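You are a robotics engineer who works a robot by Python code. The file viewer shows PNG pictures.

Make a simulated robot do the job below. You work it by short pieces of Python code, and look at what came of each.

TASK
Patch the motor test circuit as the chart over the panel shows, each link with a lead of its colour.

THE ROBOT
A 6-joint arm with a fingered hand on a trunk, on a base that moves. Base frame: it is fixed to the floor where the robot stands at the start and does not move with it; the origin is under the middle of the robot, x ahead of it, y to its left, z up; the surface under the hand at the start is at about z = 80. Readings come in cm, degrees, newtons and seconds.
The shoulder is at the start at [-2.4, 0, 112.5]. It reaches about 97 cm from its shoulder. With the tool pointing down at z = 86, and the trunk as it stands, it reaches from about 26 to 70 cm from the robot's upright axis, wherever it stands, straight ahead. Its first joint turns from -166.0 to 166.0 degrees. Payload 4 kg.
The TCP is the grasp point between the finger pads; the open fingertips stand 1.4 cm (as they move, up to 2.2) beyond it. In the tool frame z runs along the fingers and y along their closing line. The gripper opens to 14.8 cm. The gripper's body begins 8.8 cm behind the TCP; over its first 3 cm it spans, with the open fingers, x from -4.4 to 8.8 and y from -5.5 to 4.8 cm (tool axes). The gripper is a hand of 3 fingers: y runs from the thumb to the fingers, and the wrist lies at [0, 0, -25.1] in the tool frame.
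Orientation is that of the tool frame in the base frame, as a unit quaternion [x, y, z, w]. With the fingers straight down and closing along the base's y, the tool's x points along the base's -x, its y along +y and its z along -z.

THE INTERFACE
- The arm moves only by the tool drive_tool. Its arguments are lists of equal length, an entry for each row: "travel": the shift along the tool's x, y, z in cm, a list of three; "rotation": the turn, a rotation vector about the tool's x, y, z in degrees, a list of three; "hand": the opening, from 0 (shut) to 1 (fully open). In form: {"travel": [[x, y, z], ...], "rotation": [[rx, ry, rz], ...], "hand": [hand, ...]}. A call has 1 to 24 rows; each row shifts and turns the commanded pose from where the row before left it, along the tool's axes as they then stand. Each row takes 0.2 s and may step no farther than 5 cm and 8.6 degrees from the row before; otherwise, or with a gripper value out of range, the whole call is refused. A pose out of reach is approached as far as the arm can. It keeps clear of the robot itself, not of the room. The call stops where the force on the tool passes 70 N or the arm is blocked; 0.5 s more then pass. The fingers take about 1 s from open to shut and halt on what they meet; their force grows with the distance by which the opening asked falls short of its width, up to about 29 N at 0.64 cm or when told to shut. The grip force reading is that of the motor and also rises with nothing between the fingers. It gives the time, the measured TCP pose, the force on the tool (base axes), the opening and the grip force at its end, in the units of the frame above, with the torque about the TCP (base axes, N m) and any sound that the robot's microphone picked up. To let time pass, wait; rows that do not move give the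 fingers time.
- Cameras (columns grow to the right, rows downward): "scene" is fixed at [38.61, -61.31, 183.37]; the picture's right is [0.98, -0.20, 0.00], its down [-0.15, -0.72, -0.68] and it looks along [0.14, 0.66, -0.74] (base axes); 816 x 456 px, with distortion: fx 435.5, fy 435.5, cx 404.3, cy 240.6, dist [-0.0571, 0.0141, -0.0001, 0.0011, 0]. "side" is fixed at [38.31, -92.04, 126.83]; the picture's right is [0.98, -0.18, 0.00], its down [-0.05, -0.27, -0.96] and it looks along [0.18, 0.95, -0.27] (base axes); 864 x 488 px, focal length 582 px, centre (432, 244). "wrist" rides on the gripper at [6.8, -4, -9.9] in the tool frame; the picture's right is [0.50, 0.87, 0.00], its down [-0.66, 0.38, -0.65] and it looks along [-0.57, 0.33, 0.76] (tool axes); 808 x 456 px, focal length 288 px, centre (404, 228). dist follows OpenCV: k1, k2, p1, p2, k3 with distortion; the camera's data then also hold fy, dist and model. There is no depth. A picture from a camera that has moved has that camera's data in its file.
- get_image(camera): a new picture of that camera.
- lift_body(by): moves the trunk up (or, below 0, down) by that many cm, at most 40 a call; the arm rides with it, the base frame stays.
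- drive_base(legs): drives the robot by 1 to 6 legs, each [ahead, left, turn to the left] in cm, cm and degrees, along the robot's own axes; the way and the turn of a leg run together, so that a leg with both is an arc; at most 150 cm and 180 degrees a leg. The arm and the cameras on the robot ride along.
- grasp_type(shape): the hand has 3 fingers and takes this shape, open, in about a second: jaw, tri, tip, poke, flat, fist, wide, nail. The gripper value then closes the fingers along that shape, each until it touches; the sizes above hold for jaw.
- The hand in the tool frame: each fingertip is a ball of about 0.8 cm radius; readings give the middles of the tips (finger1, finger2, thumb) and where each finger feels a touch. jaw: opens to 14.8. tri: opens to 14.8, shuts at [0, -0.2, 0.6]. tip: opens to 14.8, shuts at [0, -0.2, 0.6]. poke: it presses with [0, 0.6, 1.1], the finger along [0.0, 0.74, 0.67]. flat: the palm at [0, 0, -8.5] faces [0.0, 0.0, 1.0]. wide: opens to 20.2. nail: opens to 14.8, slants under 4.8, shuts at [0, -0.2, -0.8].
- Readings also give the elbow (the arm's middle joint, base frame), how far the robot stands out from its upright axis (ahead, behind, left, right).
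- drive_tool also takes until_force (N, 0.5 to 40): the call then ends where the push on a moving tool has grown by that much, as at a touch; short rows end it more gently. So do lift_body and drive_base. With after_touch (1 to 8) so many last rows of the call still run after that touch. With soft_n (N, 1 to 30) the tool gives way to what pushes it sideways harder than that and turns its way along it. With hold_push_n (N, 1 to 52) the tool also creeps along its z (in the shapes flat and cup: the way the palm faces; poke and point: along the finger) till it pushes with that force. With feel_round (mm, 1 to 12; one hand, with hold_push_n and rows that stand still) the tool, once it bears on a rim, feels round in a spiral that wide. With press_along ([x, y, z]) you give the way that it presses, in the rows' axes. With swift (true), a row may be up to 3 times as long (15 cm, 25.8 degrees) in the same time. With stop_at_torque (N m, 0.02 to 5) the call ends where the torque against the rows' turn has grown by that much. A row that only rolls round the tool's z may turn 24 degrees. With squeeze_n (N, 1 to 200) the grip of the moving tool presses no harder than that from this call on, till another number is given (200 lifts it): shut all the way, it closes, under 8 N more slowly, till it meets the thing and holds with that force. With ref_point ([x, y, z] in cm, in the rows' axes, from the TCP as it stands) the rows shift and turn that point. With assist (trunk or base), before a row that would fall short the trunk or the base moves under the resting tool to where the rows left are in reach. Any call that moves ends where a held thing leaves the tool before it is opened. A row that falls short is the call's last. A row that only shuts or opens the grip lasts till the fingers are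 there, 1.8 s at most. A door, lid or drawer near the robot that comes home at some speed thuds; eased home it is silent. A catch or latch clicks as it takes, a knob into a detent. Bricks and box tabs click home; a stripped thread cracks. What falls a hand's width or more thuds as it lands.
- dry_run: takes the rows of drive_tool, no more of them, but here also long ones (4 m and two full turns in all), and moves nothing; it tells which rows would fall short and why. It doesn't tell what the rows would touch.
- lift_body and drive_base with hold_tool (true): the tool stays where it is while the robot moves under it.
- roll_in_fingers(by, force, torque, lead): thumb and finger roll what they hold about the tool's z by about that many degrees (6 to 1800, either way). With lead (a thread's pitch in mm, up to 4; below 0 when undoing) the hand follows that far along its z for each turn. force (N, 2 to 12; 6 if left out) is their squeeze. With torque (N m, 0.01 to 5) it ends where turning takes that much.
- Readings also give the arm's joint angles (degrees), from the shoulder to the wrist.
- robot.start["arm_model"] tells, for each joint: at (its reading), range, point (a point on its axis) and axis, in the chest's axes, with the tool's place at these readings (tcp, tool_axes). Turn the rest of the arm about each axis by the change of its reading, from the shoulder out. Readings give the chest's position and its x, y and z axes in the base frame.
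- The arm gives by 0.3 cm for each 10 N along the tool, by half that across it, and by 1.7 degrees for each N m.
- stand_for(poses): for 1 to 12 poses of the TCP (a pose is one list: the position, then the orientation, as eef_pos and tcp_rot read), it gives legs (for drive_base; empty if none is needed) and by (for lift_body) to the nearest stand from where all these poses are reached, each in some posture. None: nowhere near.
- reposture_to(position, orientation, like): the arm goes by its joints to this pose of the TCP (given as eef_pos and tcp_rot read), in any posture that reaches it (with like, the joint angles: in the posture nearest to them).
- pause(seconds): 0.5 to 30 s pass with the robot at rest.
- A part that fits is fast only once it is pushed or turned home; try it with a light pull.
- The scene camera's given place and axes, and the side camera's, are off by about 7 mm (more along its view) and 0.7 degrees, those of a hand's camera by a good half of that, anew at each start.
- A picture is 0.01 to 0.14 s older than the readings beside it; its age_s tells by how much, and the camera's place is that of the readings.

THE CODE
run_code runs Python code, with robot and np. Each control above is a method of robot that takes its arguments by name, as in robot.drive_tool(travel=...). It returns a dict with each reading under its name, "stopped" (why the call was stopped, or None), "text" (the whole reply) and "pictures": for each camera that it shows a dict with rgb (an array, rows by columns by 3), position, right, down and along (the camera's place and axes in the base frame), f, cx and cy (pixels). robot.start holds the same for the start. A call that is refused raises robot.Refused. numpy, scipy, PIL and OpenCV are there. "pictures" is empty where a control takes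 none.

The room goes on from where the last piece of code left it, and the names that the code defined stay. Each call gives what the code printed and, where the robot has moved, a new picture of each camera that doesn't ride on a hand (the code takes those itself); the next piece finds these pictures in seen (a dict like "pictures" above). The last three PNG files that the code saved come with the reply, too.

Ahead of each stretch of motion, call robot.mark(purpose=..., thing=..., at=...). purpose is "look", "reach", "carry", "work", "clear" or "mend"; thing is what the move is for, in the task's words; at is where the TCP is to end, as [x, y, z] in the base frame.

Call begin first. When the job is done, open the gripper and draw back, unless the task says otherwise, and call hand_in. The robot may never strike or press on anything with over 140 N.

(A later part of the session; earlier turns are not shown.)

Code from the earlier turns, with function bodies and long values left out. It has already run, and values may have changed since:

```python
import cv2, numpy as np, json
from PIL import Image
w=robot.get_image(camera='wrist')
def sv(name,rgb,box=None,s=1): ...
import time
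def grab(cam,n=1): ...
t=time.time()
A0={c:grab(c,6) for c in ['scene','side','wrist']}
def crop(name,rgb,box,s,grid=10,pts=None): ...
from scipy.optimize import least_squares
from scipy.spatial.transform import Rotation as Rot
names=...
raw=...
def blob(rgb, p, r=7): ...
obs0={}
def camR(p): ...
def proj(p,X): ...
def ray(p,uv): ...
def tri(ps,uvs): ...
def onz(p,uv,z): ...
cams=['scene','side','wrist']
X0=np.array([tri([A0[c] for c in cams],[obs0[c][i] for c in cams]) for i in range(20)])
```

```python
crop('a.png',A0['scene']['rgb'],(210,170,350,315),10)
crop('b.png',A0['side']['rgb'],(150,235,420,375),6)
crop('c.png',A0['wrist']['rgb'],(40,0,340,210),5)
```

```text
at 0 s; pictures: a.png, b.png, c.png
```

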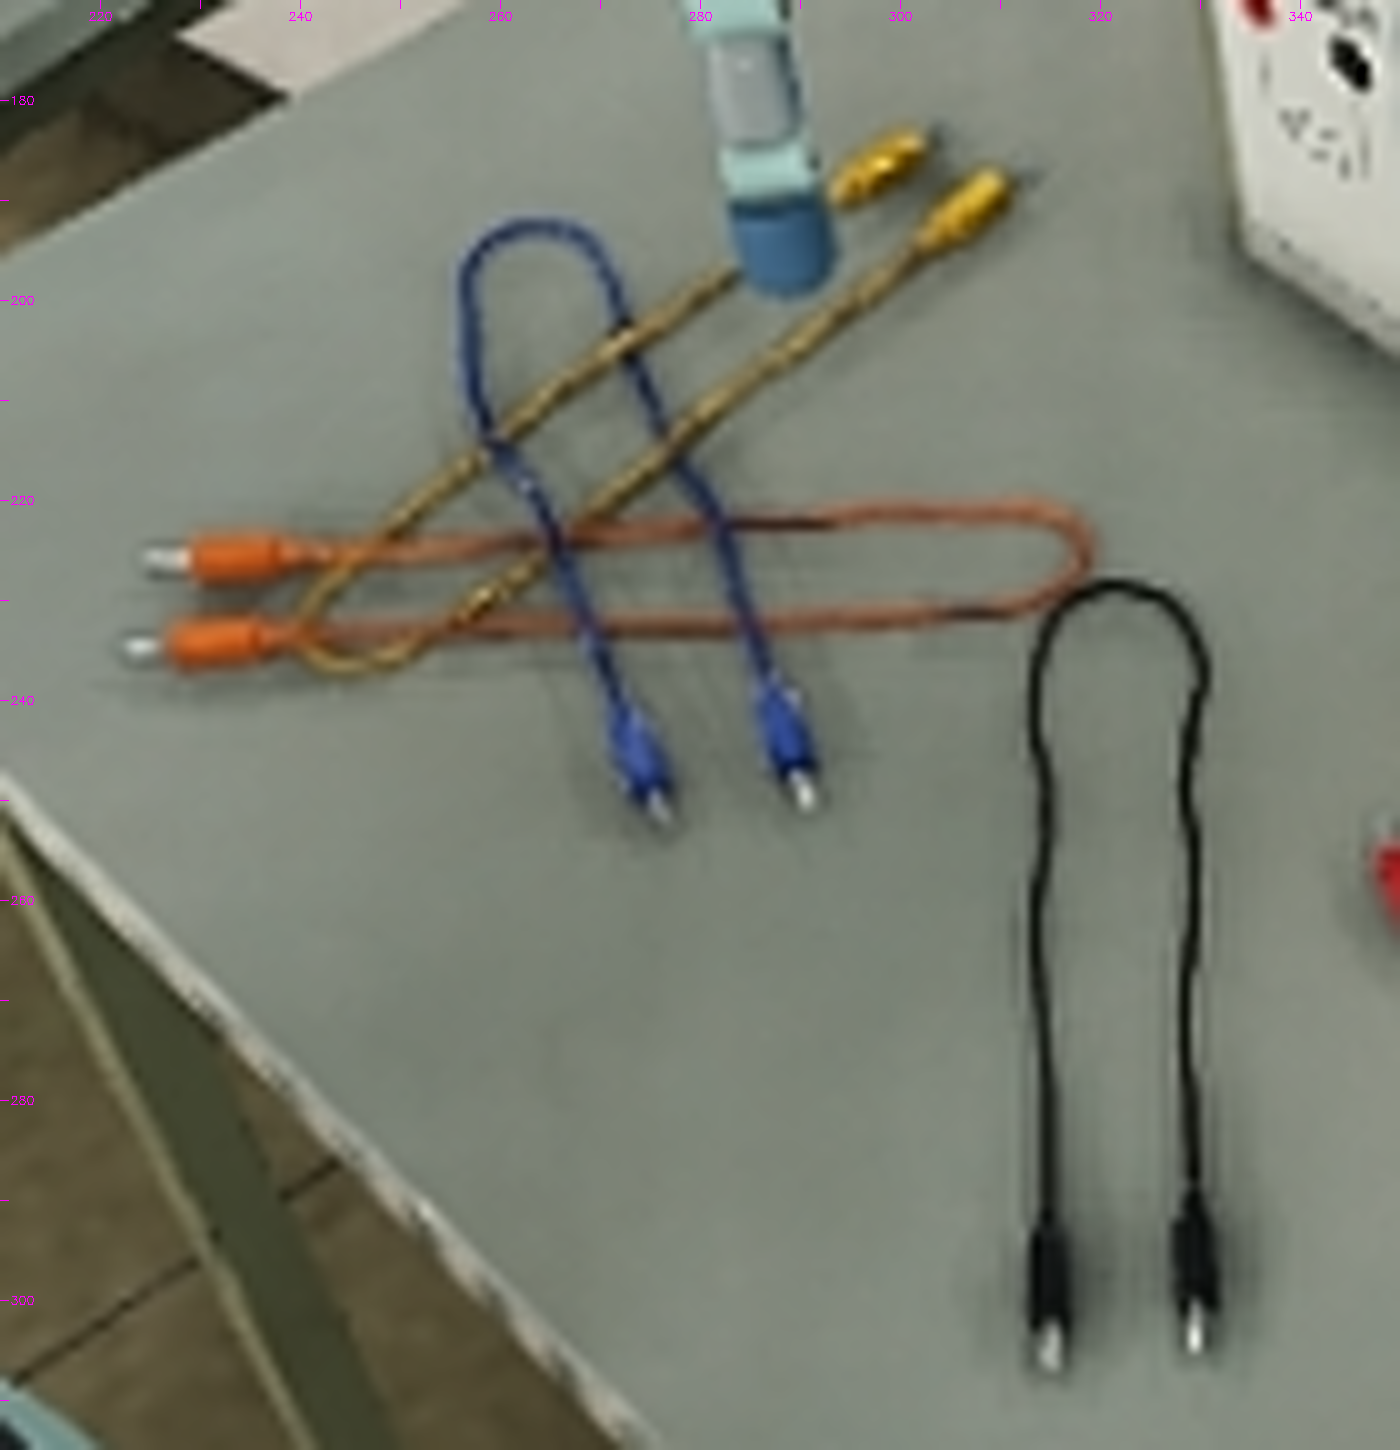

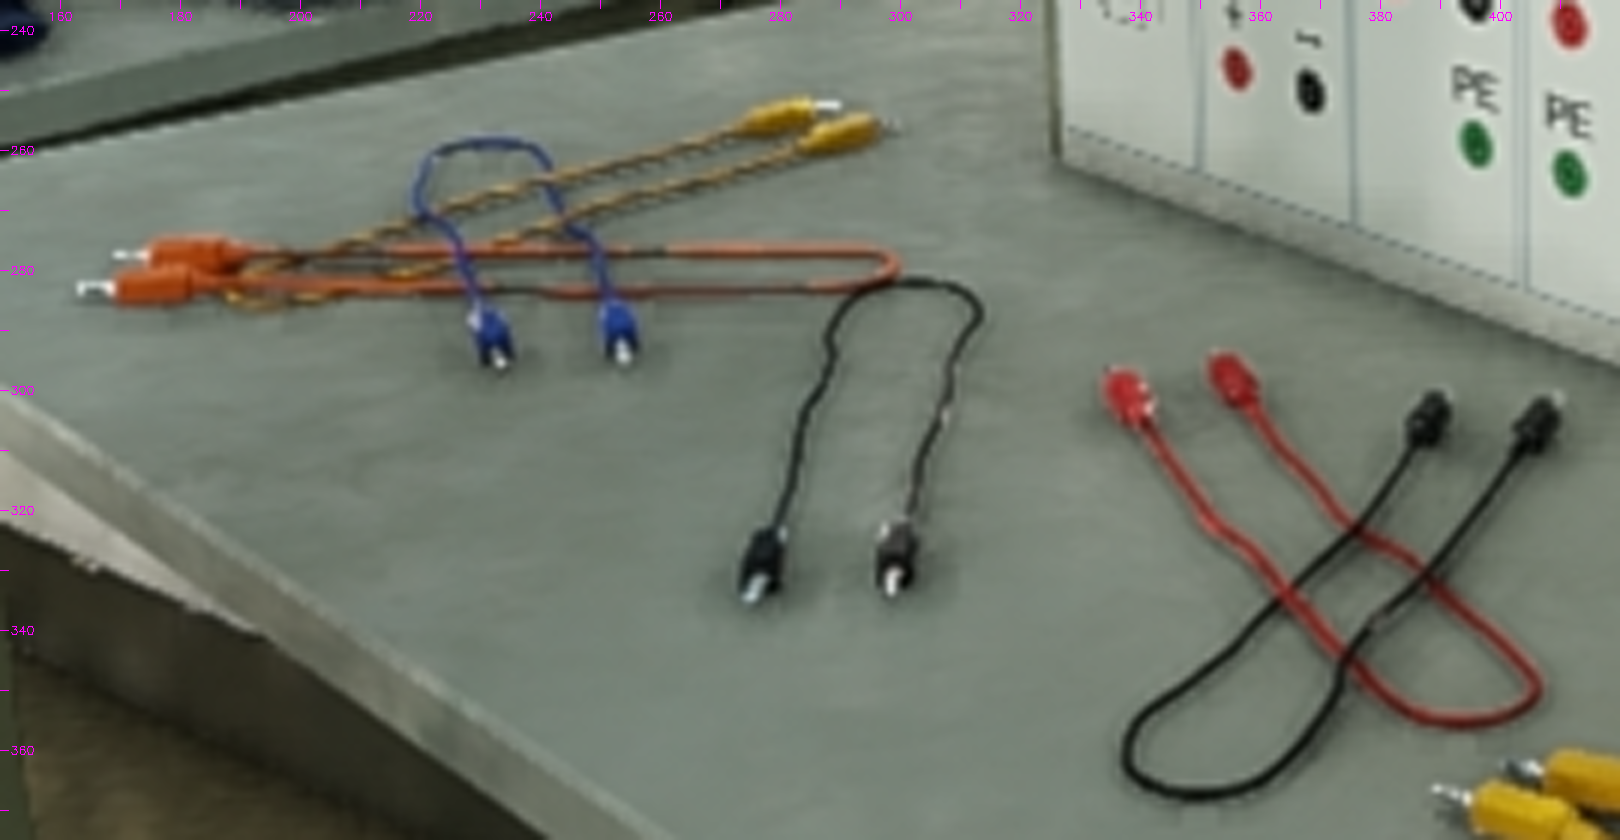

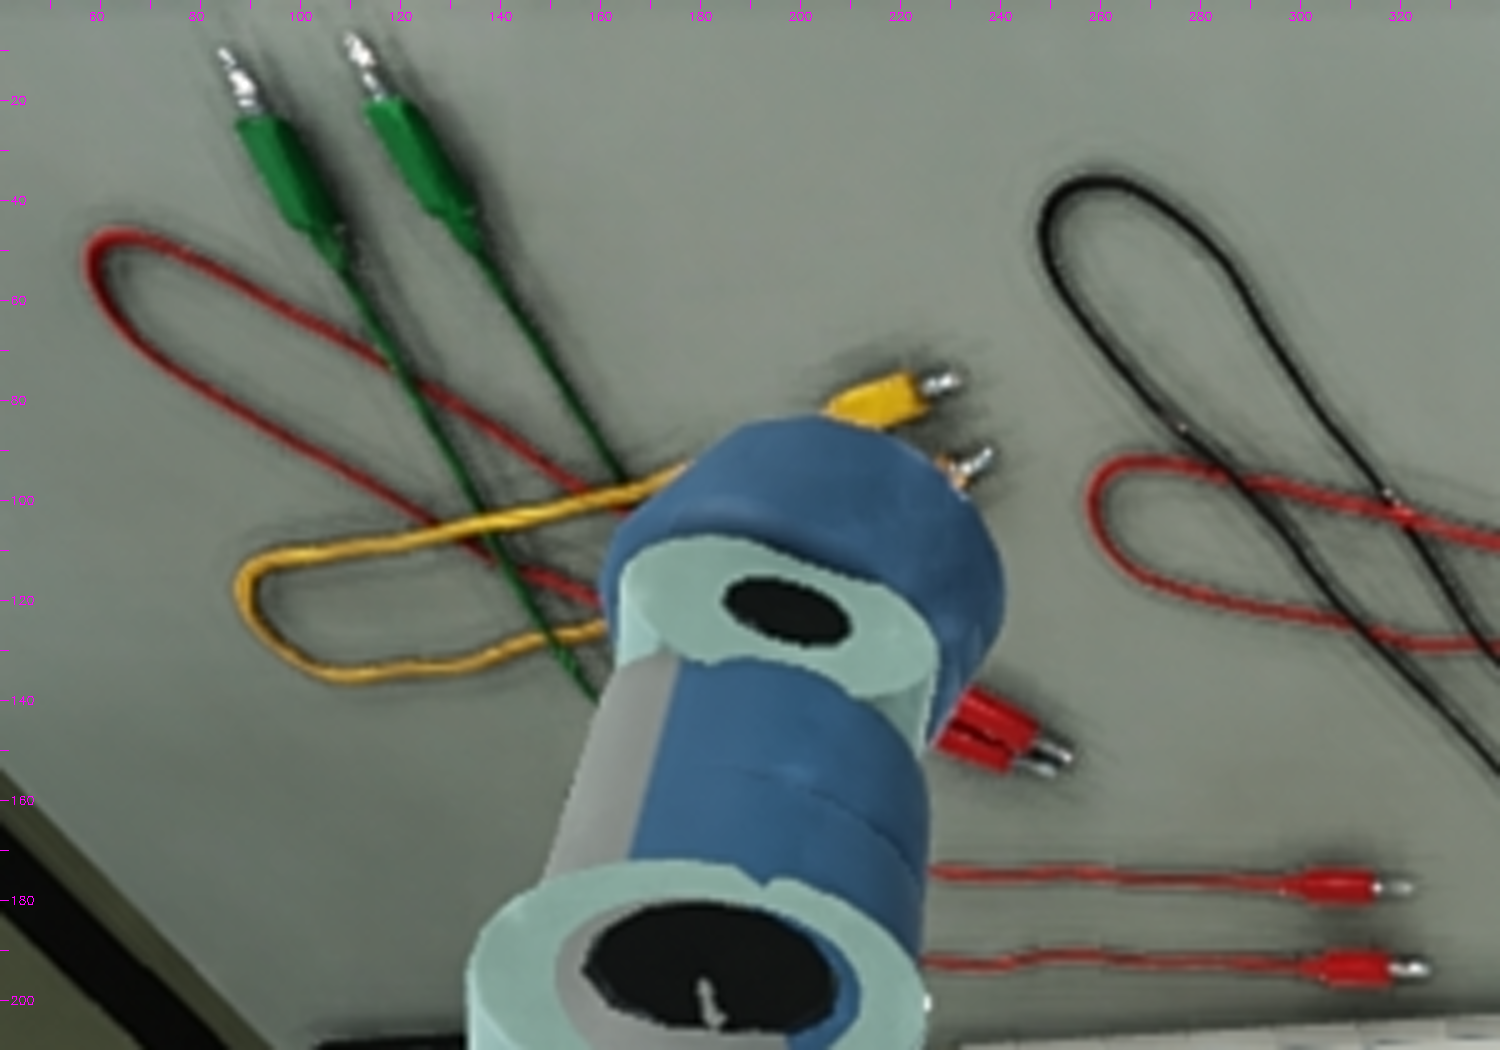

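```python
def U(o,s,p): return np.array(p)/s+np.array(o)
s1=lambda p:U((210,170),10,p); s2=lambda p:U((320,130),7,p); s3=lambda p:U((380,255),8,p)
d1=lambda p:U((150,235),6,p); d2=lambda p:U((370,290),7,p)
w1=lambda p:U((330,0),6,p); w2=lambda p:U((40,0),5,p)
PL={ # name: (body obs, tip obs)
'YLa':({'scene':s1((882,165)),'side':d1((780,115))},{'scene':s1((940,128)),'side':d1((840,104))}),
'YLb':({'scene':s1((968,205)),'side':d1((845,132))},{'scene':s1((1035,172)),'side':d1((900,126))}),
'Oa':({'scene':s1((235,557)),'side':d1((186,253))},{'scene':s1((145,558)),'side':d1((113,256))}),
'Ob':({'scene':s1((212,642)),'side':d1((153,286))},{'scene':s1((123,648)),'side':d1((78,290))}),
'Ba':({'scene':s1((642,765)),'side':d1((492,338)),'wrist':w1((1303,228))},{'scene':s1((665,820)),'side':d1((501,364)),'wrist':w1((1190,187))}),
'Bb':({'scene':s1((790,740)),'side':d1((620,328)),'wrist':w1((1175,398))},{'scene':s1((808,808)),'side':d1((625,358)),'wrist':w1((1070,357))}),
'K1a':({'scene':s1((1050,1285)),'side':d1((762,565)),'wrist':w1((326,148))},{'scene':s1((1051,1368)),'side':d1((750,598)),'wrist':w1((216,60))}),
'K1b':({'scene':s1((1196,1262)),'side':d1((896,560)),'wrist':w1((245,306))},{'scene':s1((1195,1352)),'side':d1((891,592)),'wrist':w1((143,228))}),
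'RMa':({'scene':s2((213,897)),'side':d1((1127,393)),'wrist':w1((498,787))},{'scene':s2((198,853)),'wrist':w1((590,812))}),
'RMb':({'scene':s2((294,862)),'side':d1((1230,375)),'wrist':w1((468,900))},{'scene':s2((277,822)),'wrist':w1((553,920))}),
'K2a':({'scene':s2((466,925)),'side':d1((1430,415)),'wrist':w1((243,981))},{'scene':s2((476,878)),'wrist':w1((307,1043))}),
'K2b':({'scene':s2((552,932)),'side':d1((1539,420)),'wrist':w1((168,1045))},{'scene':s2((568,886)),'wrist':w1((228,1108))}),
'RPa':({'scene':s2((732,1075)),'side':d2((500,213)),'wrist':w2((1343,887))},{'scene':s2((685,1037)),'side':d2((440,186)),'wrist':w2((1415,888))}),
'RPb':({'scene':s2((806,1022)),'side':d2((613,177)),'wrist':w2((1358,968))},{'scene':s2((758,983)),'side':d2((550,148)),'wrist':w2((1430,968))}),
'RRa':({'scene':s3((443,555)),'side':d2((600,428))},{'scene':s3((430,482)),'wrist':w2((1073,757))}),
'RRb':({'scene':s3((490,557)),'side':d2((662,432))},{'scene':s3((468,495)),'wrist':w2((1057,772))}),
'YRa':({'scene':s3((185,757)),'side':d2((236,568))},{'scene':s3((108,710)),'side':d2((133,535)),'wrist':w2((963,380))}),
'YRb':({'scene':s3((243,697)),'side':d2((322,527))},{'scene':s3((162,668)),'side':d2((215,510))}),
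'Ga':({'scene':s3((270,1155)),'side':d2((318,882)),'wrist':w2((418,155))},{'scene':s3((200,1222)),'side':d2((205,938)),'wrist':w2((350,35))}),
'Gb':({'scene':s3((378,1248)),'side':d2((472,964)),'wrist':w2((283,172))},{'scene':s3((305,1305)),'side':d2((350,1027)),'wrist':w2((222,50))}),
}
def adj(p,d):
    q=dict(p); R=Rot.from_rotvec(np.radians(d[3:])).as_matrix()@camR(p)
    q['position']=p['position']+d[:3]; q['right'],q['down'],q['along']=R.T; return q
rows={'A+':0,'A-':0,'A1':0,'A2':0,'T+':0,'ST_IN':1,'ST_OUT':1,'F+':1,'F-':1,'F1':1,'F2':1,'R_IN':1,'R_OUT':1,'T-':1,'AM+':2,'AM-':2,'SPE':2,'MPE':2,'SP+':2,'SP-':2}
pn=list(PL)
def unpack(x):
    C={c:adj(A0[c],x[6*i:6*i+6]) for i,c in enumerate(cams)}
    th,d,zt=x[18:21]; zr=x[21:24]; s=x[24:44]
    n=np.array([np.cos(th),np.sin(th),0]); l=np.array([-np.sin(th),np.cos(th),0])
    S=np.array([n*d+l*s[i]+[0,0,zr[rows[names[i]]]] for i in range(20)])
    pp=x[44:].reshape(-1,4)
    return C,S,pp,zt
def res(x):
    C,S,pp,zt=unpack(x); r=[]
    for i,c in enumerate(cams):
        k=0.6 if c=='wrist' else 1
        r+=list(x[6*i:6*i+3]/(0.45*k))+list(x[6*i+3:6*i+6]/(0.45*k))
        r+=list(((proj(C[c],S)-obs0[c])/0.12).ravel())
    for j,n in enumerate(pn):
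        for k in (0,1):
            for c,uv in PL[n][k].items():
                r+=list((proj(C[c],[pp[j,2*k],pp[j,2*k+1],zt])[0]-uv)/(0.4 if k==0 else 0.7))
    return np.array(r)
th=np.radians(35)
x0=np.r_[np.zeros(18),th,64,80.7,98.8,93,87.2,X0@[-np.sin(th),np.cos(th),0],np.ravel([np.r_[onz(A0['scene'],PL[n][0]['scene'],80.7)[:2],onz(A0['scene'],PL[n][1]['scene'],80.7)[:2]] for n in pn])]
sol=least_squares(res,x0,loss='soft_l1')
C0,S0,pp,zt=unpack(sol.x)
print('rms',np.sqrt(np.mean(sol.fun**2)),sol.x[:18].reshape(3,6),np.degrees(sol.x[18]),sol.x[19:24])
TH=sol.x[18]; Nn=np.array([np.cos(TH),np.sin(TH),0]); Ll=np.array([-np.sin(TH),np.cos(TH),0])
for n,s in zip(names,S0): print(n,s,round(s@Ll,2))
for n,p in zip(pn,pp):
    v=p[2:]-p[:2]
    print(n,p[:2],'len',round(np.linalg.norm(v),2),'dir',round(np.degrees(np.arctan2(v[1],v[0])),1),'panel coords',np.round([p[:2]@Nn[:2],p[:2]@Ll[:2]],1))
for uv in [(178,214),(210,247.5),(274,314),(380,418),(400,440),(256,170)]:
    X=onz(C0['scene'],uv,80); print(X,X@Nn,X@Ll)
```

```text
rms 0.5665687051418564 [[ 0.35  0.41 -0.29 -0.17  0.16 -0.2 ]
 [-0.29 -0.39 -0.46 -0.05 -0.34 -0.34]
 [-0.01 -0.    0.31 -0.15 -0.14  0.28]] 34.42335068271439 [64.97 80.28 98.18 92.34 86.51]
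ST_IN [40.31 56.12 92.34] 23.5
ST_OUT [43.03 52.14 92.34] 18.68
AM+ [46.01 47.79 86.51] 13.41
AM- [48.71 43.85 86.51] 8.64
A+ [51.68 39.52 98.18] 3.38
A- [54.41 35.53 98.18] -1.45
F+ [51.68 39.53 92.34] 3.39
F- [54.41 35.53 92.34] -1.45
SPE [54.41 35.54 86.51] -1.44
A1 [57.36 31.24 98.18] -6.66
A2 [60.1  27.24 98.18] -11.5
F1 [57.36 31.23 92.34] -6.67
F2 [60.09 27.26 92.34] -11.48
MPE [57.36 31.24 86.51] -6.66
R_IN [63.03 22.96 92.34] -16.7
R_OUT [65.77 18.96 92.34] -21.54
T+ [68.72 14.65 98.18] -26.76
T- [68.72 14.66 92.34] -26.76
SP+ [74.4   6.37 86.51] -36.8
SP- [77.12  2.4  86.51] -41.62
YLa [26.21 65.21] len 2.93 dir 32.4 panel coords [58.5 39. ]
YLb [29.2  62.24] len 2.67 dir 24.9 panel coords [59.3 34.8]
Oa [ 3.91 49.62] len 2.94 dir 170.6 panel coords [31.3 38.7]
Ob [ 3.46 45.74] len 2.85 dir 174.8 panel coords [28.7 35.8]
Ba [17.26 37.43] len 3.24 dir -75.6 panel coords [35.4 21.1]
Bb [21.84 37.5 ] len 3.27 dir -78.6 panel coords [39.2 18.6]
K1a [28.58 14.56] len 3.13 dir -93.8 panel coords [31.8 -4.2]
K1b [32.77 14.32] len 3.06 dir -93.8 panel coords [35.1 -6.7]
RMa [40.57 27.18] len 2.96 dir 102.6 panel coords [48.8 -0.5]
RMb [44.35 28.38] len 2.78 dir 103.4 panel coords [52.6 -1.7]
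K2a [51.03 23.16] len 3.07 dir 71.4 panel coords [55.2 -9.7]
K2b [54.72 22.  ] len 3.03 dir 67.7 panel coords [ 57.6 -12.8]
RPa [60.54 13.06] len 2.89 dir 118.3 panel coords [ 57.3 -23.5]
RPb [64.29 15.  ] len 3.02 dir 118.3 panel coords [ 61.5 -24. ]
RRa [60.15 -0.98] len 2.81 dir 86.4 panel coords [ 49.1 -34.8]
RRb [61.67 -1.42] len 2.74 dir 95.8 panel coords [ 50.1 -36. ]
YRa [50.03 -6.61] len 3.12 dir 133.4 panel coords [ 37.5 -33.7]
YRb [52.36 -4.9 ] len 2.83 dir 147.7 panel coords [ 40.4 -33.6]
Ga [ 49.77 -20.06] len 2.98 dir -147.7 panel coords [ 29.7 -44.7]
Gb [ 52.3  -23.63] len 3.0 dir -153.3 panel coords [ 29.8 -49.1]
[-15.63  59.92  80.  ] 20.97376962716618 58.26191106963612
[-3.12 41.41 80.  ] 20.8394068031706 35.92254365242703
[16.92 11.71 80.  ] 20.574736144897326 0.1001392373810566
[ 40.98 -22.85  80.  ] 20.889673284625708 -42.012285790665885
[ 44.56 -28.75  80.  ] 20.509618238709557 -48.906097118113095
[10.74 78.73 80.  ] 53.364368095566526 58.87652009783497
at 0 s; pictures: none, as the robot has not moved
```

```python
AM=robot.start['arm_model']
JI=[0,1,3,4,5,6]
q_at=np.array(AM['at'])[JI]; Jp=np.array(AM['point'])[JI]; Ja=np.array(AM['axis'])[JI]; Ja/=np.linalg.norm(Ja,axis=1)[:,None]
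Jr=np.array(AM['range'])[JI]
T_tcp=np.array(AM['tcp']); T_ax=np.array(AM['tool_axes']).T
U_,_,V_=np.linalg.svd(T_ax); T_ax=U_@V_
last=robot.start
def chest(r=None):
    r=r or last
    return np.array(r['chest position']),np.array(r['chest axes']).T
def rod(a,t):
    K=np.array([[0,-a[2],a[1]],[a[2],0,-a[0]],[-a[1],a[0],0]]); return np.eye(3)+np.sin(t)*K+(1-np.cos(t))*K@K
def fk(q,ch=None,full=False):
    cp,cR=ch or chest()
    R=cR.copy(); t=cp.copy(); pts=[];axs=[]
    for i in range(6):
        pts.append(R@Jp[i]+t); axs.append(R@Ja[i])
        Ri=rod(Ja[i],np.radians(q[i]-q_at[i]))
        t=t+R@(Jp[i]-Ri@Jp[i]); R=R@Ri
    p=R@T_tcp+t; Rt=R@T_ax
    return (p,Rt,np.array(pts),np.array(axs)) if full else (p,Rt)
def ik(p,R,q0,ch=None,it=60):
    q=np.array(q0,float)
    for k in range(it):
        pc,Rc,pts,axs=fk(q,ch,True)
        e=np.r_[p-pc,20*Rot.from_matrix(R@Rc.T).as_rotvec()]
        if np.linalg.norm(e)<0.02: break
        J=np.vstack([np.cross(axs,pc-pts).T,20*axs.T])
        dq=np.degrees(J.T@np.linalg.solve(J@J.T+0.5*np.eye(6),e))
        m=np.abs(dq).max(); q+=dq*min(1,20/m)
    return q,np.linalg.norm(e)
def iks(p,R,ch=None):
    out=[]
    for j5 in (-120,-50,0,50,120):
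      for j6 in (-50,50):
        q,e=ik(p,R,[-np.degrees(np.arctan2(p[1],p[0])),20,80,j5,j6,0],ch)
        q=(q+180)%360-180
        if e<0.1 and q[2]>0 and not any(np.abs(q-o).max()<2 for o in out): out.append(q)
    return out
def margin(q): return np.min(np.minimum(q-Jr[:,0],Jr[:,1]-q))
def qnow(): return np.array(last['joint angles'])[JI]
print(fk(qnow()))
ZU=np.array([0,0,1.])
def Rgrasp(az,beta,top=30):
    # az: plug direction (base, deg); beta: pitch of the tool below it; top: tool-frame angle of the upper finger (30 finger1, -90 thumb, 150 finger2)
    a=np.array([np.cos(np.radians(az)),np.sin(np.radians(az)),0]); b=np.radians(beta)
    z=np.cos(b)*a-np.sin(b)*ZU; t=np.sin(b)*a+np.cos(b)*ZU; u=np.cross(z,t)
    c,s=np.cos(np.radians(top)),np.sin(np.radians(top))
    return np.c_[c*t-s*u,s*t+c*u,z]
THd=np.degrees(TH)
for n,s in zip(names,S0):
    print(n,[(np.round(q).astype(int).tolist()) for q in iks(s-2*Nn,Rgrasp(THd,45)) if margin(q)>0])
for n,p in zip(pn,pp):
    v=p[2:]-p[:2]; az=np.degrees(np.arctan2(v[1],v[0]))
    print(n,round(az),[(np.round(q).astype(int).tolist(),round(margin(q))) for q in iks(np.r_[p[:2],81.5],Rgrasp(az,45)) if margin(q)>-25])
crop('a.png',A0['side']['rgb'],(190,0,330,115),9)
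crop('b.png',A0['scene']['rgb'],(225,20,340,205),7)
```

```text
(array([ 29.16,  18.53, 123.69]), array([[-1., -0., -0.],
       [-0.,  1., -0.],
       [ 0., -0., -1.]]))
ST_IN [[-59, 41, 100, 69, -24, 6]]
ST_OUT [[-54, 39, 104, 58, -22, 14], [-54, 39, 104, -122, 22, -166]]
AM+ [[-48, 44, 106, 34, -24, 34], [-48, 44, 106, -146, 24, -146]]
AM- [[-42, 43, 108, 23, -24, 40], [-42, 43, 108, -157, 24, -140]]
A+ [[-37, 28, 110, -150, 10, -151], [-37, 28, 110, 30, -10, 29]]
A- [[-31, 27, 110, 4, -9, 51]]
F+ [[-37, 35, 110, -163, 17, -138], [-37, 35, 110, 17, -17, 42]]
F- [[-31, 34, 110, 1, -16, 54]]
SPE [[-31, 42, 109, 0, -22, 55]]
A1 [[-25, 27, 109, 150, 9, -100], [-25, 27, 109, -30, -9, 81]]
A2 [[-19, 28, 107, -57, -11, 104], [-19, 28, 107, 123, 11, -76]]
F1 [[-25, 34, 109, 162, 15, -112], [-25, 34, 109, -18, -15, 68]]
F2 [[-19, 35, 107, -36, -16, 82], [-19, 35, 107, 144, 15, -98]]
MPE [[-24, 42, 108, -14, -21, 63]]
R_IN [[-13, 36, 103, -55, -17, 97], [-14, 36, 103, 125, 17, -83]]
R_OUT [[-9, 38, 99, -70, -18, 110], [-9, 38, 99, 109, 18, -70]]
T+ [[-4, 35, 93, -101, -21, 139], [-4, 35, 93, 79, 21, -41]]
T- [[-4, 41, 93, -85, -21, 122], [-4, 41, 93, 95, 21, -58]]
SP+ [[4, 54, 76, -98, -27, 130], [4, 54, 76, 82, 27, -50]]
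SP- [[8, 58, 66, -109, -31, 140], [8, 58, 66, 71, 31, -40]]
YLa 32 [([-75, 61, 83, 81, -35, 8], 57), ([-75, 61, 83, -99, 35, -172], 0)]
YLb 25 [([-73, 61, 84, 84, -38, 10], 57), ([-73, 61, 84, -96, 38, -170], 2)]
Oa 171 [([-61, 55, 95, -133, -53, 94], 31), ([-61, 55, 95, 47, 53, -86], 52)]
Ob 175 [([-60, 53, 101, -135, -53, 89], 29), ([-60, 53, 101, 45, 53, -91], 46)]
Ba -76 [([-73, 60, 85, 152, -77, 49], 12), ([-73, 60, 85, -28, 77, -131], 38)]
Bb -79 [([-68, 62, 80, 151, -79, 46], 13), ([-68, 62, 80, -29, 79, -134], 36)]
K1a -94 [([-44, 49, 110, 141, -60, 52], 23), ([-44, 49, 110, -39, 60, -128], 37)]
K1b -94 [([-40, 50, 104, 140, -63, 48], 24), ([-40, 50, 104, -40, 63, -132], 40)]
RMa 103 [([-12, 48, 105, -110, -47, 87], 42), ([-12, 48, 105, 70, 47, -93], 42)]
RMb 103 [([-12, 51, 96, -115, -50, 94], 49), ([-12, 51, 96, 65, 50, -86], 51)]
K2a 71 [([-7, 48, 105, -85, -39, 88], 42), ([-7, 48, 105, 95, 39, -92], 42)]
K2b 68 [([-6, 50, 99, -88, -38, 94], 48), ([-6, 50, 99, 92, 38, -86], 48)]
RPa 118 []
RPb 118 []
RRa 86 [([17, 65, 62, -130, -69, 108], 34), ([17, 65, 62, 50, 69, -72], 46)]
RRb 96 [([16, 73, 42, -136, -81, 111], 28), ([16, 73, 42, 44, 81, -69], 34)]
YRa 133 [([17, 71, 48, -157, -95, 83], 7), ([17, 71, 48, 23, 95, -97], 20)]
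YRb 148 [([11, 87, 12, -163, -115, 82], 0), ([11, 87, 12, 17, 115, -98], 0)]
Ga -148 [([9, 72, 46, 153, -92, 27], 11), ([9, 72, 46, -27, 92, -153], 19)]
Gb -153 []
at 0 s; pictures: a.png, b.png
```

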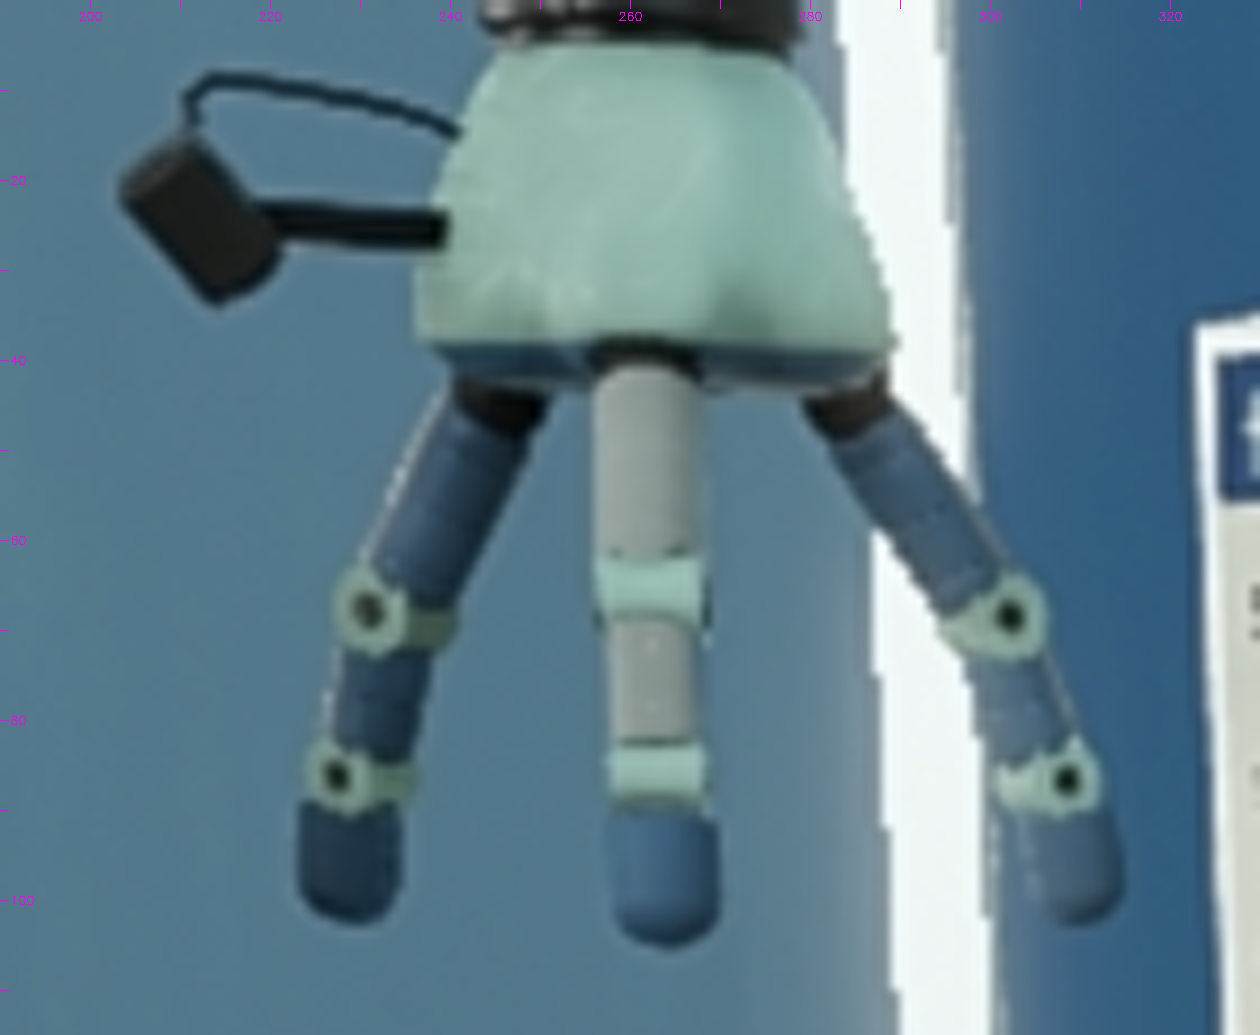

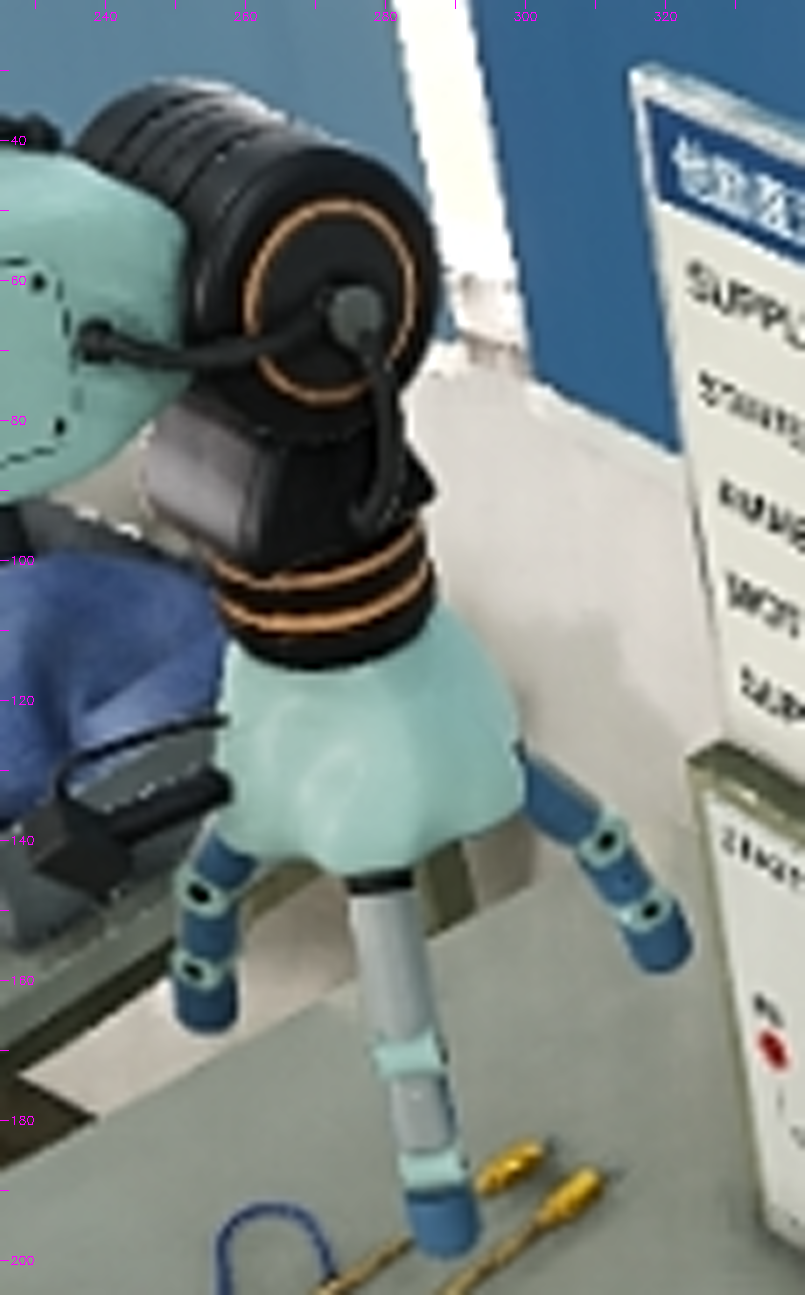

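```python
for uv in [(570,453),(600,400),(638,332)]:
    X=onz(C0['scene'],uv,79.7); print(X,round(X@Nn,1),round(X@Ll,1))
for uv in [(672,487),(755,395)]:
    X=onz(C0['side'],uv,79.7); print(X,round(X@Nn,1),round(X@Ll,1))
for uv in [(252,331),(296,428)]:
    X=onz(C0['scene'],uv,0); print('floor',X,round(X@Nn,1),round(X@Ll,1))
azs={n:np.degrees(np.arctan2(p[3]-p[1],p[2]-p[0])) for n,p in zip(pn,pp)}
pos0={n:np.r_[p[:2],80.4] for n,p in zip(pn,pp)}
cp,cR=chest()
for d in (12,20,28):
    ch=(cp-d*Ll,cR); print('--- right by',d)
    for n in ['ST_IN','ST_OUT','AM+','A2','T+','SP-']:
        s=S0[names.index(n)]
        print(n,[(np.round(q).astype(int).tolist()) for q in iks(s-2*Nn,Rgrasp(THd,45),ch) if margin(q)>0 and q[4]<0])
    for n in pn:
        print(n,round(azs[n]),[(np.round(q).astype(int).tolist(),round(margin(q))) for q in iks(pos0[n]+[0,0,1],Rgrasp(azs[n],45),ch) if margin(q)>-5])
```

```text
[ 81.38 -39.72  79.7 ] 44.7 -78.8
[ 94.08 -30.    79.7 ] 60.6 -77.9
[113.78 -14.99  79.7 ] 85.4 -76.7
[ 77.68 -39.8   79.7 ] 41.6 -76.7
[102.71 -22.84  79.7 ] 71.8 -76.9
floor [-10.87  60.39   0.  ] 25.2 56.0
floor [7.79 9.62 0.  ] 11.9 3.5
--- right by 12
ST_IN [[-70, 49, 85, 93, -30, -12]]
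ST_OUT [[-66, 46, 92, 84, -27, -5]]
AM+ [[-61, 49, 97, 62, -26, 15]]
A2 [[-34, 27, 110, 15, -9, 42]]
T+ [[-16, 29, 105, -70, -12, 115]]
SP- [[-1, 49, 88, -80, -23, 114]]
YLa 32 [([-83, 74, 55, 106, -41, -16], 44), ([-83, 74, 55, -74, 41, 164], 8)]
YLb 25 [([-81, 73, 58, 106, -44, -11], 45), ([-81, 73, 58, -74, 44, 169], 3)]
Oa 171 [([-72, 63, 78, -133, -55, 107], 31), ([-72, 63, 78, 47, 55, -73], 55)]
Ob 175 [([-71, 60, 85, -133, -55, 101], 31), ([-71, 60, 85, 47, 55, -79], 58)]
Ba -76 [([-81, 72, 59, 158, -92, 48], 6), ([-81, 72, 59, -22, 92, -132], 23)]
Bb -79 [([-76, 74, 54, 157, -94, 45], 7), ([-76, 74, 54, -23, 94, -135], 21)]
K1a -94 [([-57, 52, 103, 153, -66, 55], 11), ([-57, 52, 103, -27, 66, -125], 44)]
K1b -94 [([-53, 54, 98, 151, -69, 51], 13), ([-53, 54, 98, -29, 69, -129], 43)]
RMa 103 [([-25, 47, 112, -93, -41, 81], 35), ([-25, 47, 112, 87, 40, -99], 35)]
RMb 103 [([-25, 49, 103, -101, -42, 90], 44), ([-25, 49, 103, 79, 42, -90], 44)]
K2a 71 [([-21, 46, 113, -63, -35, 75], 34), ([-21, 46, 113, 117, 35, -105], 34)]
K2b 68 [([-19, 47, 109, -65, -34, 80], 38), ([-19, 47, 109, 115, 34, -100], 38)]
RPa 118 [([-6, 66, 59, -138, -73, 106], 26), ([-6, 66, 59, 42, 73, -74], 42)]
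RPb 118 [([-8, 74, 40, -139, -80, 114], 25), ([-8, 74, 40, 41, 80, -66], 35)]
RRa 86 [([9, 54, 88, -119, -56, 97], 45), ([9, 54, 88, 61, 56, -83], 59)]
RRb 96 [([9, 59, 76, -129, -64, 101], 35), ([9, 59, 76, 51, 64, -79], 51)]
YRa 133 [([9, 57, 80, -153, -76, 81], 11), ([9, 57, 80, 27, 76, -99], 39)]
YRb 148 [([4, 63, 66, -160, -85, 79], 4), ([4, 63, 66, 20, 85, -101], 30)]
Ga -148 [([1, 59, 75, 157, -79, 40], 7), ([1, 59, 75, -23, 79, -140], 32)]
Gb -153 [([5, 64, 63, 159, -86, 37], 5), ([5, 64, 63, -21, 86, -143], 29)]
--- right by 20
ST_IN [[-76, 57, 70, 107, -35, -24]]
ST_OUT [[-73, 52, 79, 99, -32, -17]]
AM+ [[-68, 54, 87, 79, -29, 2]]
A2 [[-44, 29, 109, 50, -13, 14]]
T+ [[-25, 27, 109, -30, -9, 81]]
SP- [[-8, 45, 98, -57, -21, 95]]
YLa 32 []
YLb 25 []
Oa 171 [([-77, 71, 61, -135, -59, 118], 29), ([-77, 71, 61, 45, 59, -62], 47)]
Ob 175 [([-77, 67, 70, -134, -58, 112], 30), ([-77, 67, 70, 46, 58, -68], 51)]
Ba -76 [([-85, 94, 12, 159, -116, 42], -1), ([-85, 94, 12, -21, 116, -138], -1)]
Bb -79 []
K1a -94 [([-65, 56, 94, 159, -72, 56], 5), ([-65, 56, 94, -21, 72, -124], 43)]
K1b -94 [([-61, 57, 90, 157, -74, 53], 7), ([-61, 57, 90, -23, 74, -127], 41)]
RMa 103 [([-35, 47, 113, -82, -37, 79], 34), ([-35, 47, 113, 98, 37, -102], 34)]
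RMb 103 [([-34, 50, 105, -92, -38, 88], 42), ([-34, 50, 105, 88, 38, -92], 42)]
K2a 71 [([-31, 46, 115, -48, -34, 69], 32), ([-31, 46, 115, 132, 34, -111], 32)]
K2b 68 [([-29, 47, 111, -50, -32, 72], 36), ([-29, 47, 111, 130, 32, -108], 34)]
RPa 118 [([-13, 61, 71, -133, -65, 105], 31), ([-13, 61, 71, 47, 65, -75], 50)]
RPb 118 [([-14, 67, 56, -135, -70, 112], 29), ([-14, 67, 56, 45, 70, -68], 45)]
RRa 86 [([2, 50, 100, -110, -49, 90], 47), ([2, 50, 100, 70, 49, -90], 47)]
RRb 96 [([3, 53, 90, -122, -56, 96], 42), ([3, 53, 90, 58, 56, -84], 57)]
YRa 133 [([3, 52, 93, -148, -67, 80], 16), ([3, 52, 93, 32, 67, -100], 48)]
YRb 148 [([-2, 57, 80, -156, -76, 80], 8), ([-2, 57, 80, 24, 76, -100], 39)]
Ga -148 [([-6, 55, 86, 160, -74, 47], 4), ([-6, 55, 86, -20, 74, -133], 39)]
Gb -153 [([-1, 58, 78, 162, -79, 45], 2), ([-1, 58, 78, -18, 79, -135], 36)]
--- right by 28
ST_IN [[-81, 68, 48, 120, -44, -37]]
ST_OUT [[-78, 61, 63, 112, -38, -29]]
AM+ [[-74, 61, 73, 96, -32, -13]]
A2 [[-53, 31, 105, 71, -18, -1]]
T+ [[-35, 27, 110, 19, -10, 38]]
SP- [[-17, 43, 104, -33, -21, 77]]
YLa 32 []
YLb 25 []
Oa 171 [([-82, 86, 30, -139, -68, 134], 25), ([-82, 86, 30, 41, 68, -46], 28)]
Ob 175 [([-82, 77, 48, -137, -64, 125], 27), ([-82, 77, 48, 43, 64, -55], 41)]
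Ba -76 []
Bb -79 []
K1a -94 [([-72, 61, 82, 164, -79, 58], 0), ([-72, 61, 82, -16, 79, -122], 36)]
K1b -94 [([-68, 62, 79, 162, -81, 55], 2), ([-68, 62, 79, -18, 81, -125], 34)]
RMa 103 [([-45, 49, 111, -72, -34, 78], 36), ([-45, 49, 111, 108, 34, -102], 36)]
RMb 103 [([-43, 51, 103, -84, -34, 89], 44), ([-43, 51, 103, 96, 34, -91], 44)]
K2a 71 [([-41, 47, 114, -34, -32, 64], 33), ([-41, 47, 114, 146, 32, -116], 18)]
K2b 68 [([-38, 48, 111, -35, -30, 66], 36), ([-38, 48, 111, 145, 30, -114], 19)]
RPa 118 [([-20, 58, 78, -128, -58, 104], 36), ([-20, 58, 78, 52, 58, -76], 57)]
RPb 118 [([-20, 64, 65, -131, -63, 111], 33), ([-20, 64, 65, 49, 63, -69], 52)]
RRa 86 [([-5, 47, 110, -98, -44, 83], 37), ([-5, 47, 110, 82, 44, -97], 37)]
RRb 96 [([-4, 50, 100, -112, -49, 90], 47), ([-4, 50, 100, 68, 49, -90], 47)]
YRa 133 [([-4, 49, 103, -141, -59, 79], 23), ([-4, 49, 103, 39, 59, -101], 44)]
YRb 148 [([-9, 53, 90, -151, -68, 81], 13), ([-9, 53, 90, 29, 68, -99], 47)]
Ga -148 [([-13, 52, 94, 165, -71, 53], -1), ([-13, 52, 94, -16, 71, -127], 44)]
Gb -153 [([-8, 54, 89, 165, -74, 51], -1), ([-8, 54, 89, -15, 74, -129], 41)]
at 0 s; pictures: none, as the robot has not moved
```

```python
def show(r,keys=('t','eef_pos','contact_force','torque','finger_gap','grip_force','fingertips','joint angles')):
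    print('stopped:',r.get('stopped'),'|',' '.join(f"{k}={r.get(k)}" for k in keys))
    extra=[l for l in r['text'].split('\n') if l.split(':')[0] not in ('t','eef_pos','tcp_rot','contact_force','torque','finger_gap','grip_force','shape','fingertips','joint angles','elbow','trunk travel left (down, up)','robot x, y, heading','stands out','chest position','chest axes')]
    if extra: print('   ',extra)
robot.mark(purpose='reach',thing='red lead',at=[36.1,7.5,123.7])
last=robot.drive_base(legs=[[6.9,-11.0,0]])
print(last['text'])
def PC(p): return np.array([p@Nn,p@Ll,p[2]])
def BP(n,l,z): return n*Nn+l*Ll+z*ZU
Rg=Rgrasp(118,45); pg=pos0['RPa']
for back in ([-6,-4,12],[-12,-4,16]):
    p1=pg+BP(*back)
    q1=[q for q in iks(p1,Rg) if margin(q)>0 and q[4]<0][0]; print(q1)
    for s in np.linspace(0,1,11):
        p,R,pts,_=fk(qnow()*(1-s)+q1*s,full=True); print(round(s,1),PC(p),PC(pts[4]))
```

```text
t: 2.0
eef_pos: [35.99, 7.41, 123.73]
tcp_rot: [0.0, 1.0, 0.0, 0.0]
contact_force: [0.0, -0.2, 0.2]
torque: [0.05, 0.01, 0.02]
finger_gap: 14.79
grip_force: 0.1
shape: jaw
fingertips: [[7.04, 4.06, 0.55], [-7.12, 4.12, 0.61], [0.05, -8.17, 0.61]]
joint angles: [-34.9, -9.3, 0.0, 101.4, -4.4, 81.7, -54.7]
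elbow: [7.5, -12.41, 149.97]
trunk travel left (down, up): [-27.5, 4.2]
robot x, y, heading: [6.65, -11.36, -0.0]
stands out: [37.5, 27.8, 34.5, 26.0]
chest position: [1.41, -11.11, 112.93]
chest axes: [[0.9912, 0.0001, -0.1325], [0.0, 1.0, 0.0004], [0.1325, -0.0003, 0.9912]]
[  -1.69   48.89   74.69 -139.58  -76.62  103.99]
0.0 [ 33.88 -14.24 123.69] [ 33.89 -14.25 148.77]
0.1 [ 42.83 -21.84 122.5 ] [ 37.52 -16.15 146.34]
0.2 [ 51.08 -28.4  122.9 ] [ 40.84 -18.46 143.52]
0.3 [ 58.54 -32.83 123.77] [ 43.79 -21.14 140.33]
0.4 [ 64.95 -34.7  123.82] [ 46.28 -24.14 136.79]
0.5 [ 69.74 -34.29 121.98] [ 48.27 -27.4  132.94]
0.6 [ 72.2  -32.34 117.82] [ 49.71 -30.85 128.8 ]
0.7 [ 71.64 -29.86 111.64] [ 50.55 -34.43 124.42]
0.8 [ 67.72 -27.8  104.43] [ 50.78 -38.05 119.81]
0.9 [ 60.66 -26.88  97.57] [ 50.38 -41.62 115.04]
1.0 [ 51.32 -27.45  92.4 ] [ 49.34 -45.07 110.12]
[   1.61   38.53   88.55 -140.42  -75.67   99.56]
0.0 [ 33.88 -14.24 123.69] [ 33.89 -14.25 148.77]
0.1 [ 41.9  -22.07 122.34] [ 36.82 -16.31 146.21]
0.2 [ 49.2  -28.85 122.64] [ 39.41 -18.74 143.39]
0.3 [ 55.77 -33.5  123.48] [ 41.62 -21.5  140.34]
0.4 [ 61.4  -35.6  123.56] [ 43.4  -24.54 137.07]
0.5 [ 65.53 -35.37 121.88] [ 44.7  -27.79 133.6 ]
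0.6 [ 67.44 -33.55 118.04] [ 45.5  -31.21 129.95]
0.7 [ 66.42 -31.06 112.41] [ 45.78 -34.71 126.16]
0.8 [ 62.13 -28.79 106.02] [ 45.51 -38.24 122.24]
0.9 [ 54.8  -27.45 100.25] [ 44.69 -41.72 118.22]
1.0 [ 45.32 -27.45  96.4 ] [ 43.34 -45.07 114.12]
at 2 s; pictures: scene, side
```

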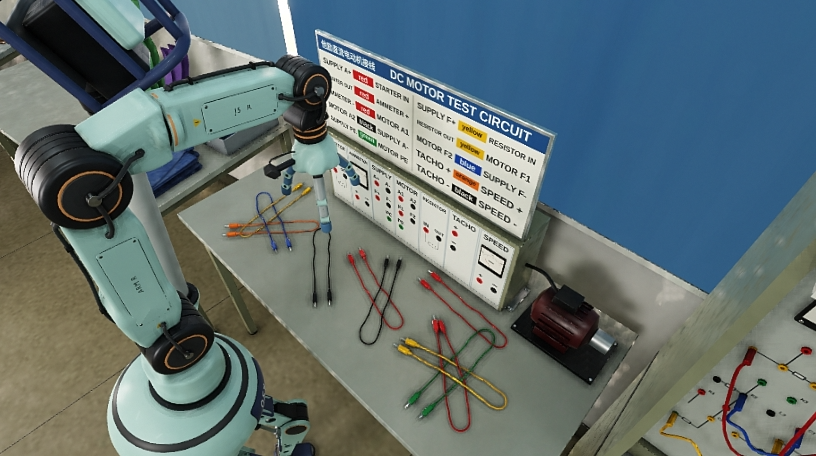

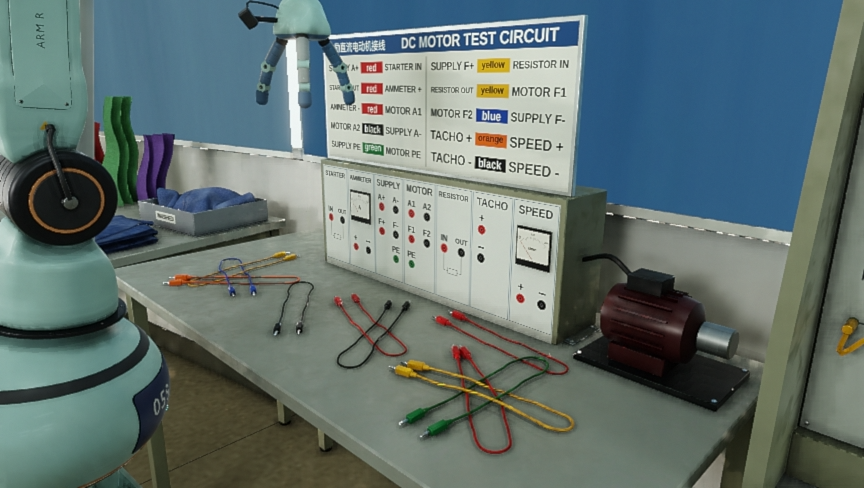

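```python
from scipy.spatial.transform import Slerp
from scipy.interpolate import CubicSpline, PchipInterpolator
def pose(r=None):
    r=r or last
    return np.array(r['eef_pos'],float),Rot.from_quat(r['tcp_rot']).as_matrix()
WV=[]  # wrist views kept for calibration
def wview(n=2,keep=True):
    p=grab('wrist',n); p['tcp']=pose(); 
    if keep: WV.append(p)
    return p
A0['wrist']['tcp']=pose(robot.start); WV.append(A0['wrist'])
v=wview(3)
def rows_from(poses,start=None):
    p,R=start or pose(); tr=[];ro=[]
    for p2,R2 in poses:
        tr.append((R.T@(p2-p)).tolist()); ro.append(np.degrees(Rot.from_matrix(R.T@R2).as_rotvec()).tolist()); p,R=p2,R2
    return tr,ro
def resample(P,Rs,vmax=4.0,wmax=7.5,ease=True,nmin=2):
    # P,Rs: dense path -> rows with eased speed
    P=np.array(P); Rr=Rot.from_matrix(np.array(Rs))
    dp=np.linalg.norm(np.diff(P,axis=0),axis=1)/vmax; dr=np.degrees((Rr[:-1].inv()*Rr[1:]).magnitude())/wmax
    c=np.r_[0,np.cumsum(np.maximum(np.maximum(dp,dr),1e-9))]; L=c[-1]
    n=max(nmin,int(np.ceil(L+(1.0 if ease else 0))))
    wts=np.ones(n)
    if ease and n>=3: wts[0]=0.55; wts[-1]=0.45
    s=np.cumsum(wts)/wts.sum()*L; s[-1]=L
    u=np.interp(s,c,np.arange(len(c)))
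    sl=Slerp(np.arange(len(c)),Rr)
    return [(np.array([np.interp(x,np.arange(len(c)),P[:,k]) for k in range(3)]),sl(x).as_matrix()) for x in u],s/L
def arm_for(p,qw,q0):
    # first three joints that put the TCP at p, for given wrist joints
    q=np.r_[q0[:3],qw]
    for k in range(30):
        pc,Rc,pts,axs=fk(q,full=True); e=p-pc
        if np.linalg.norm(e)<0.005: break
        J=np.cross(axs[:3],pc-pts[:3]).T; q[:3]+=np.clip(np.degrees(np.linalg.solve(J.T@J+0.1*np.eye(3),J.T@e)),-10,10)
    return q
def bez(pts,s):
    pts=[np.array(p,float) for p in pts]
    while len(pts)>1: pts=[a*(1-s)+b*s for a,b in zip(pts[:-1],pts[1:])]
    return pts[0]
def hybrid(ctrl,R1,q1,wfun=None,N=120):
    p0,R0=pose(); q0=qnow(); q=q0.copy(); P=[];Rs=[];Q=[]
    e0=Rot.from_matrix(R0@fk(q0)[1].T).as_rotvec()
    for s in np.linspace(0,1,N):
        p=bez([p0]+ctrl,s); w=wfun(s) if wfun else s*np.ones(3)
        q=arm_for(p,q0[3:]*(1-w)+q1[3:]*w,q)
        P.append(p);Rs.append(Rot.from_rotvec(e0*(1-s)).as_matrix()@fk(q)[1]);Q.append(q.copy())
    Rs[-1]=R1
    return P,Rs,np.array(Q)
Rg=Rgrasp(THd+76,45)
p1=BP(55,-29,89)
q1=[q for q in iks(p1,Rg) if margin(q)>0 and q[4]<0][0]; print(q1)
wf=lambda s:np.array([np.clip((s-0.25)/0.75,0,1)**1.3,min(1,s*1.0),s])
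P,Rs,Q=hybrid([BP(50,-18,115),BP(54,-28,102),p1],Rg,q1,wf)
ps,fr=resample(P,Rs,4.0,8.0)
print(len(ps))
for i in range(0,120,8): print(PC(P[i]),Q[i],PC(fk(Q[i],full=True)[2][4]))
tr,ro=rows_from(ps)
r=robot.dry_run(travel=tr[:24],rotation=ro[:24],hand=[0.3]*len(tr[:24])); print(r['text'])
sv('a.png',v['rgb'],None,2)
```

```text
[  -1.48   54.88   68.35 -135.88  -73.12  108.46]
20
[ 33.88 -14.23 123.73] [-34.92  -9.35 101.4   -4.4   81.7  -54.7 ] [ 33.86 -14.24 148.8 ]
[ 36.97 -15.07 121.91] [-33.32  -9.16 104.41  -4.4   71.29 -43.73] [ 33.86 -14.99 146.79]
[ 39.74 -16.05 119.99] [-31.67  -8.61 107.76  -4.4   60.88 -32.76] [ 33.89 -15.77 144.36]
[ 42.23 -17.15 117.96] [-29.99  -7.64 111.24  -4.4   50.48 -21.79] [ 33.93 -16.56 141.61]
[ 44.43 -18.33 115.84] [-28.67  -6.18 114.71  -5.5   40.07 -10.82] [ 33.98 -17.14 138.6 ]
[ 46.37 -19.57 113.64] [-28.58  -4.2  118.26 -12.29  29.66   0.14] [ 34.05 -16.99 135.32]
[ 48.07 -20.83 111.36] [-27.59  -1.63 121.59 -21.1   19.25  11.11] [ 34.02 -17.37 131.84]
[ 49.54 -22.1  109.01] [-25.21   1.58 124.25 -31.19   8.84  22.08] [ 33.93 -18.61 128.32]
[ 50.79 -23.35 106.6 ] [-21.44   5.49 125.76 -42.26  -1.57  33.05] [ 33.89 -20.8  124.94]
[ 51.85 -24.54 104.14] [-16.59  10.19 125.61 -54.13 -11.97  44.02] [ 34.01 -23.9  121.74]
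[ 52.73 -25.65 101.63] [-11.19  15.82 123.3  -66.71 -22.38  54.99] [ 34.46 -27.81 118.67]
[ 53.45 -26.66  99.08] [ -5.98  22.5  118.31 -79.9  -32.79  65.96] [ 35.46 -32.37 115.59]
[ 54.02 -27.52  96.51] [ -1.79  30.22 110.12 -93.65 -43.2   76.93] [ 37.35 -37.27 112.5 ]
[ 54.46 -28.22  93.91] [   0.6    38.68   98.39 -107.91  -53.61   87.9 ] [ 40.56 -41.91 109.65]
[ 54.79 -28.73  91.29] [   0.59   47.38   83.36 -122.64  -64.01   98.87] [ 45.37 -45.29 107.59]
would fall short: row 11, 12, 13, 14, 15 (row 11: the arm can't take that pose from this posture; short by 1.8 cm and 3.0 degrees; another posture of the arm reaches the last pose; with assist the robot looks for a place from which the rows are in reach)
fingertips at the last pose, as now bent (base frame): [[59.6, 13.1, 94.4], [69.3, 7.4, 85.7], [56.0, 2.4, 85.7]]
at 2 s; pictures: scene, side, a.png
```

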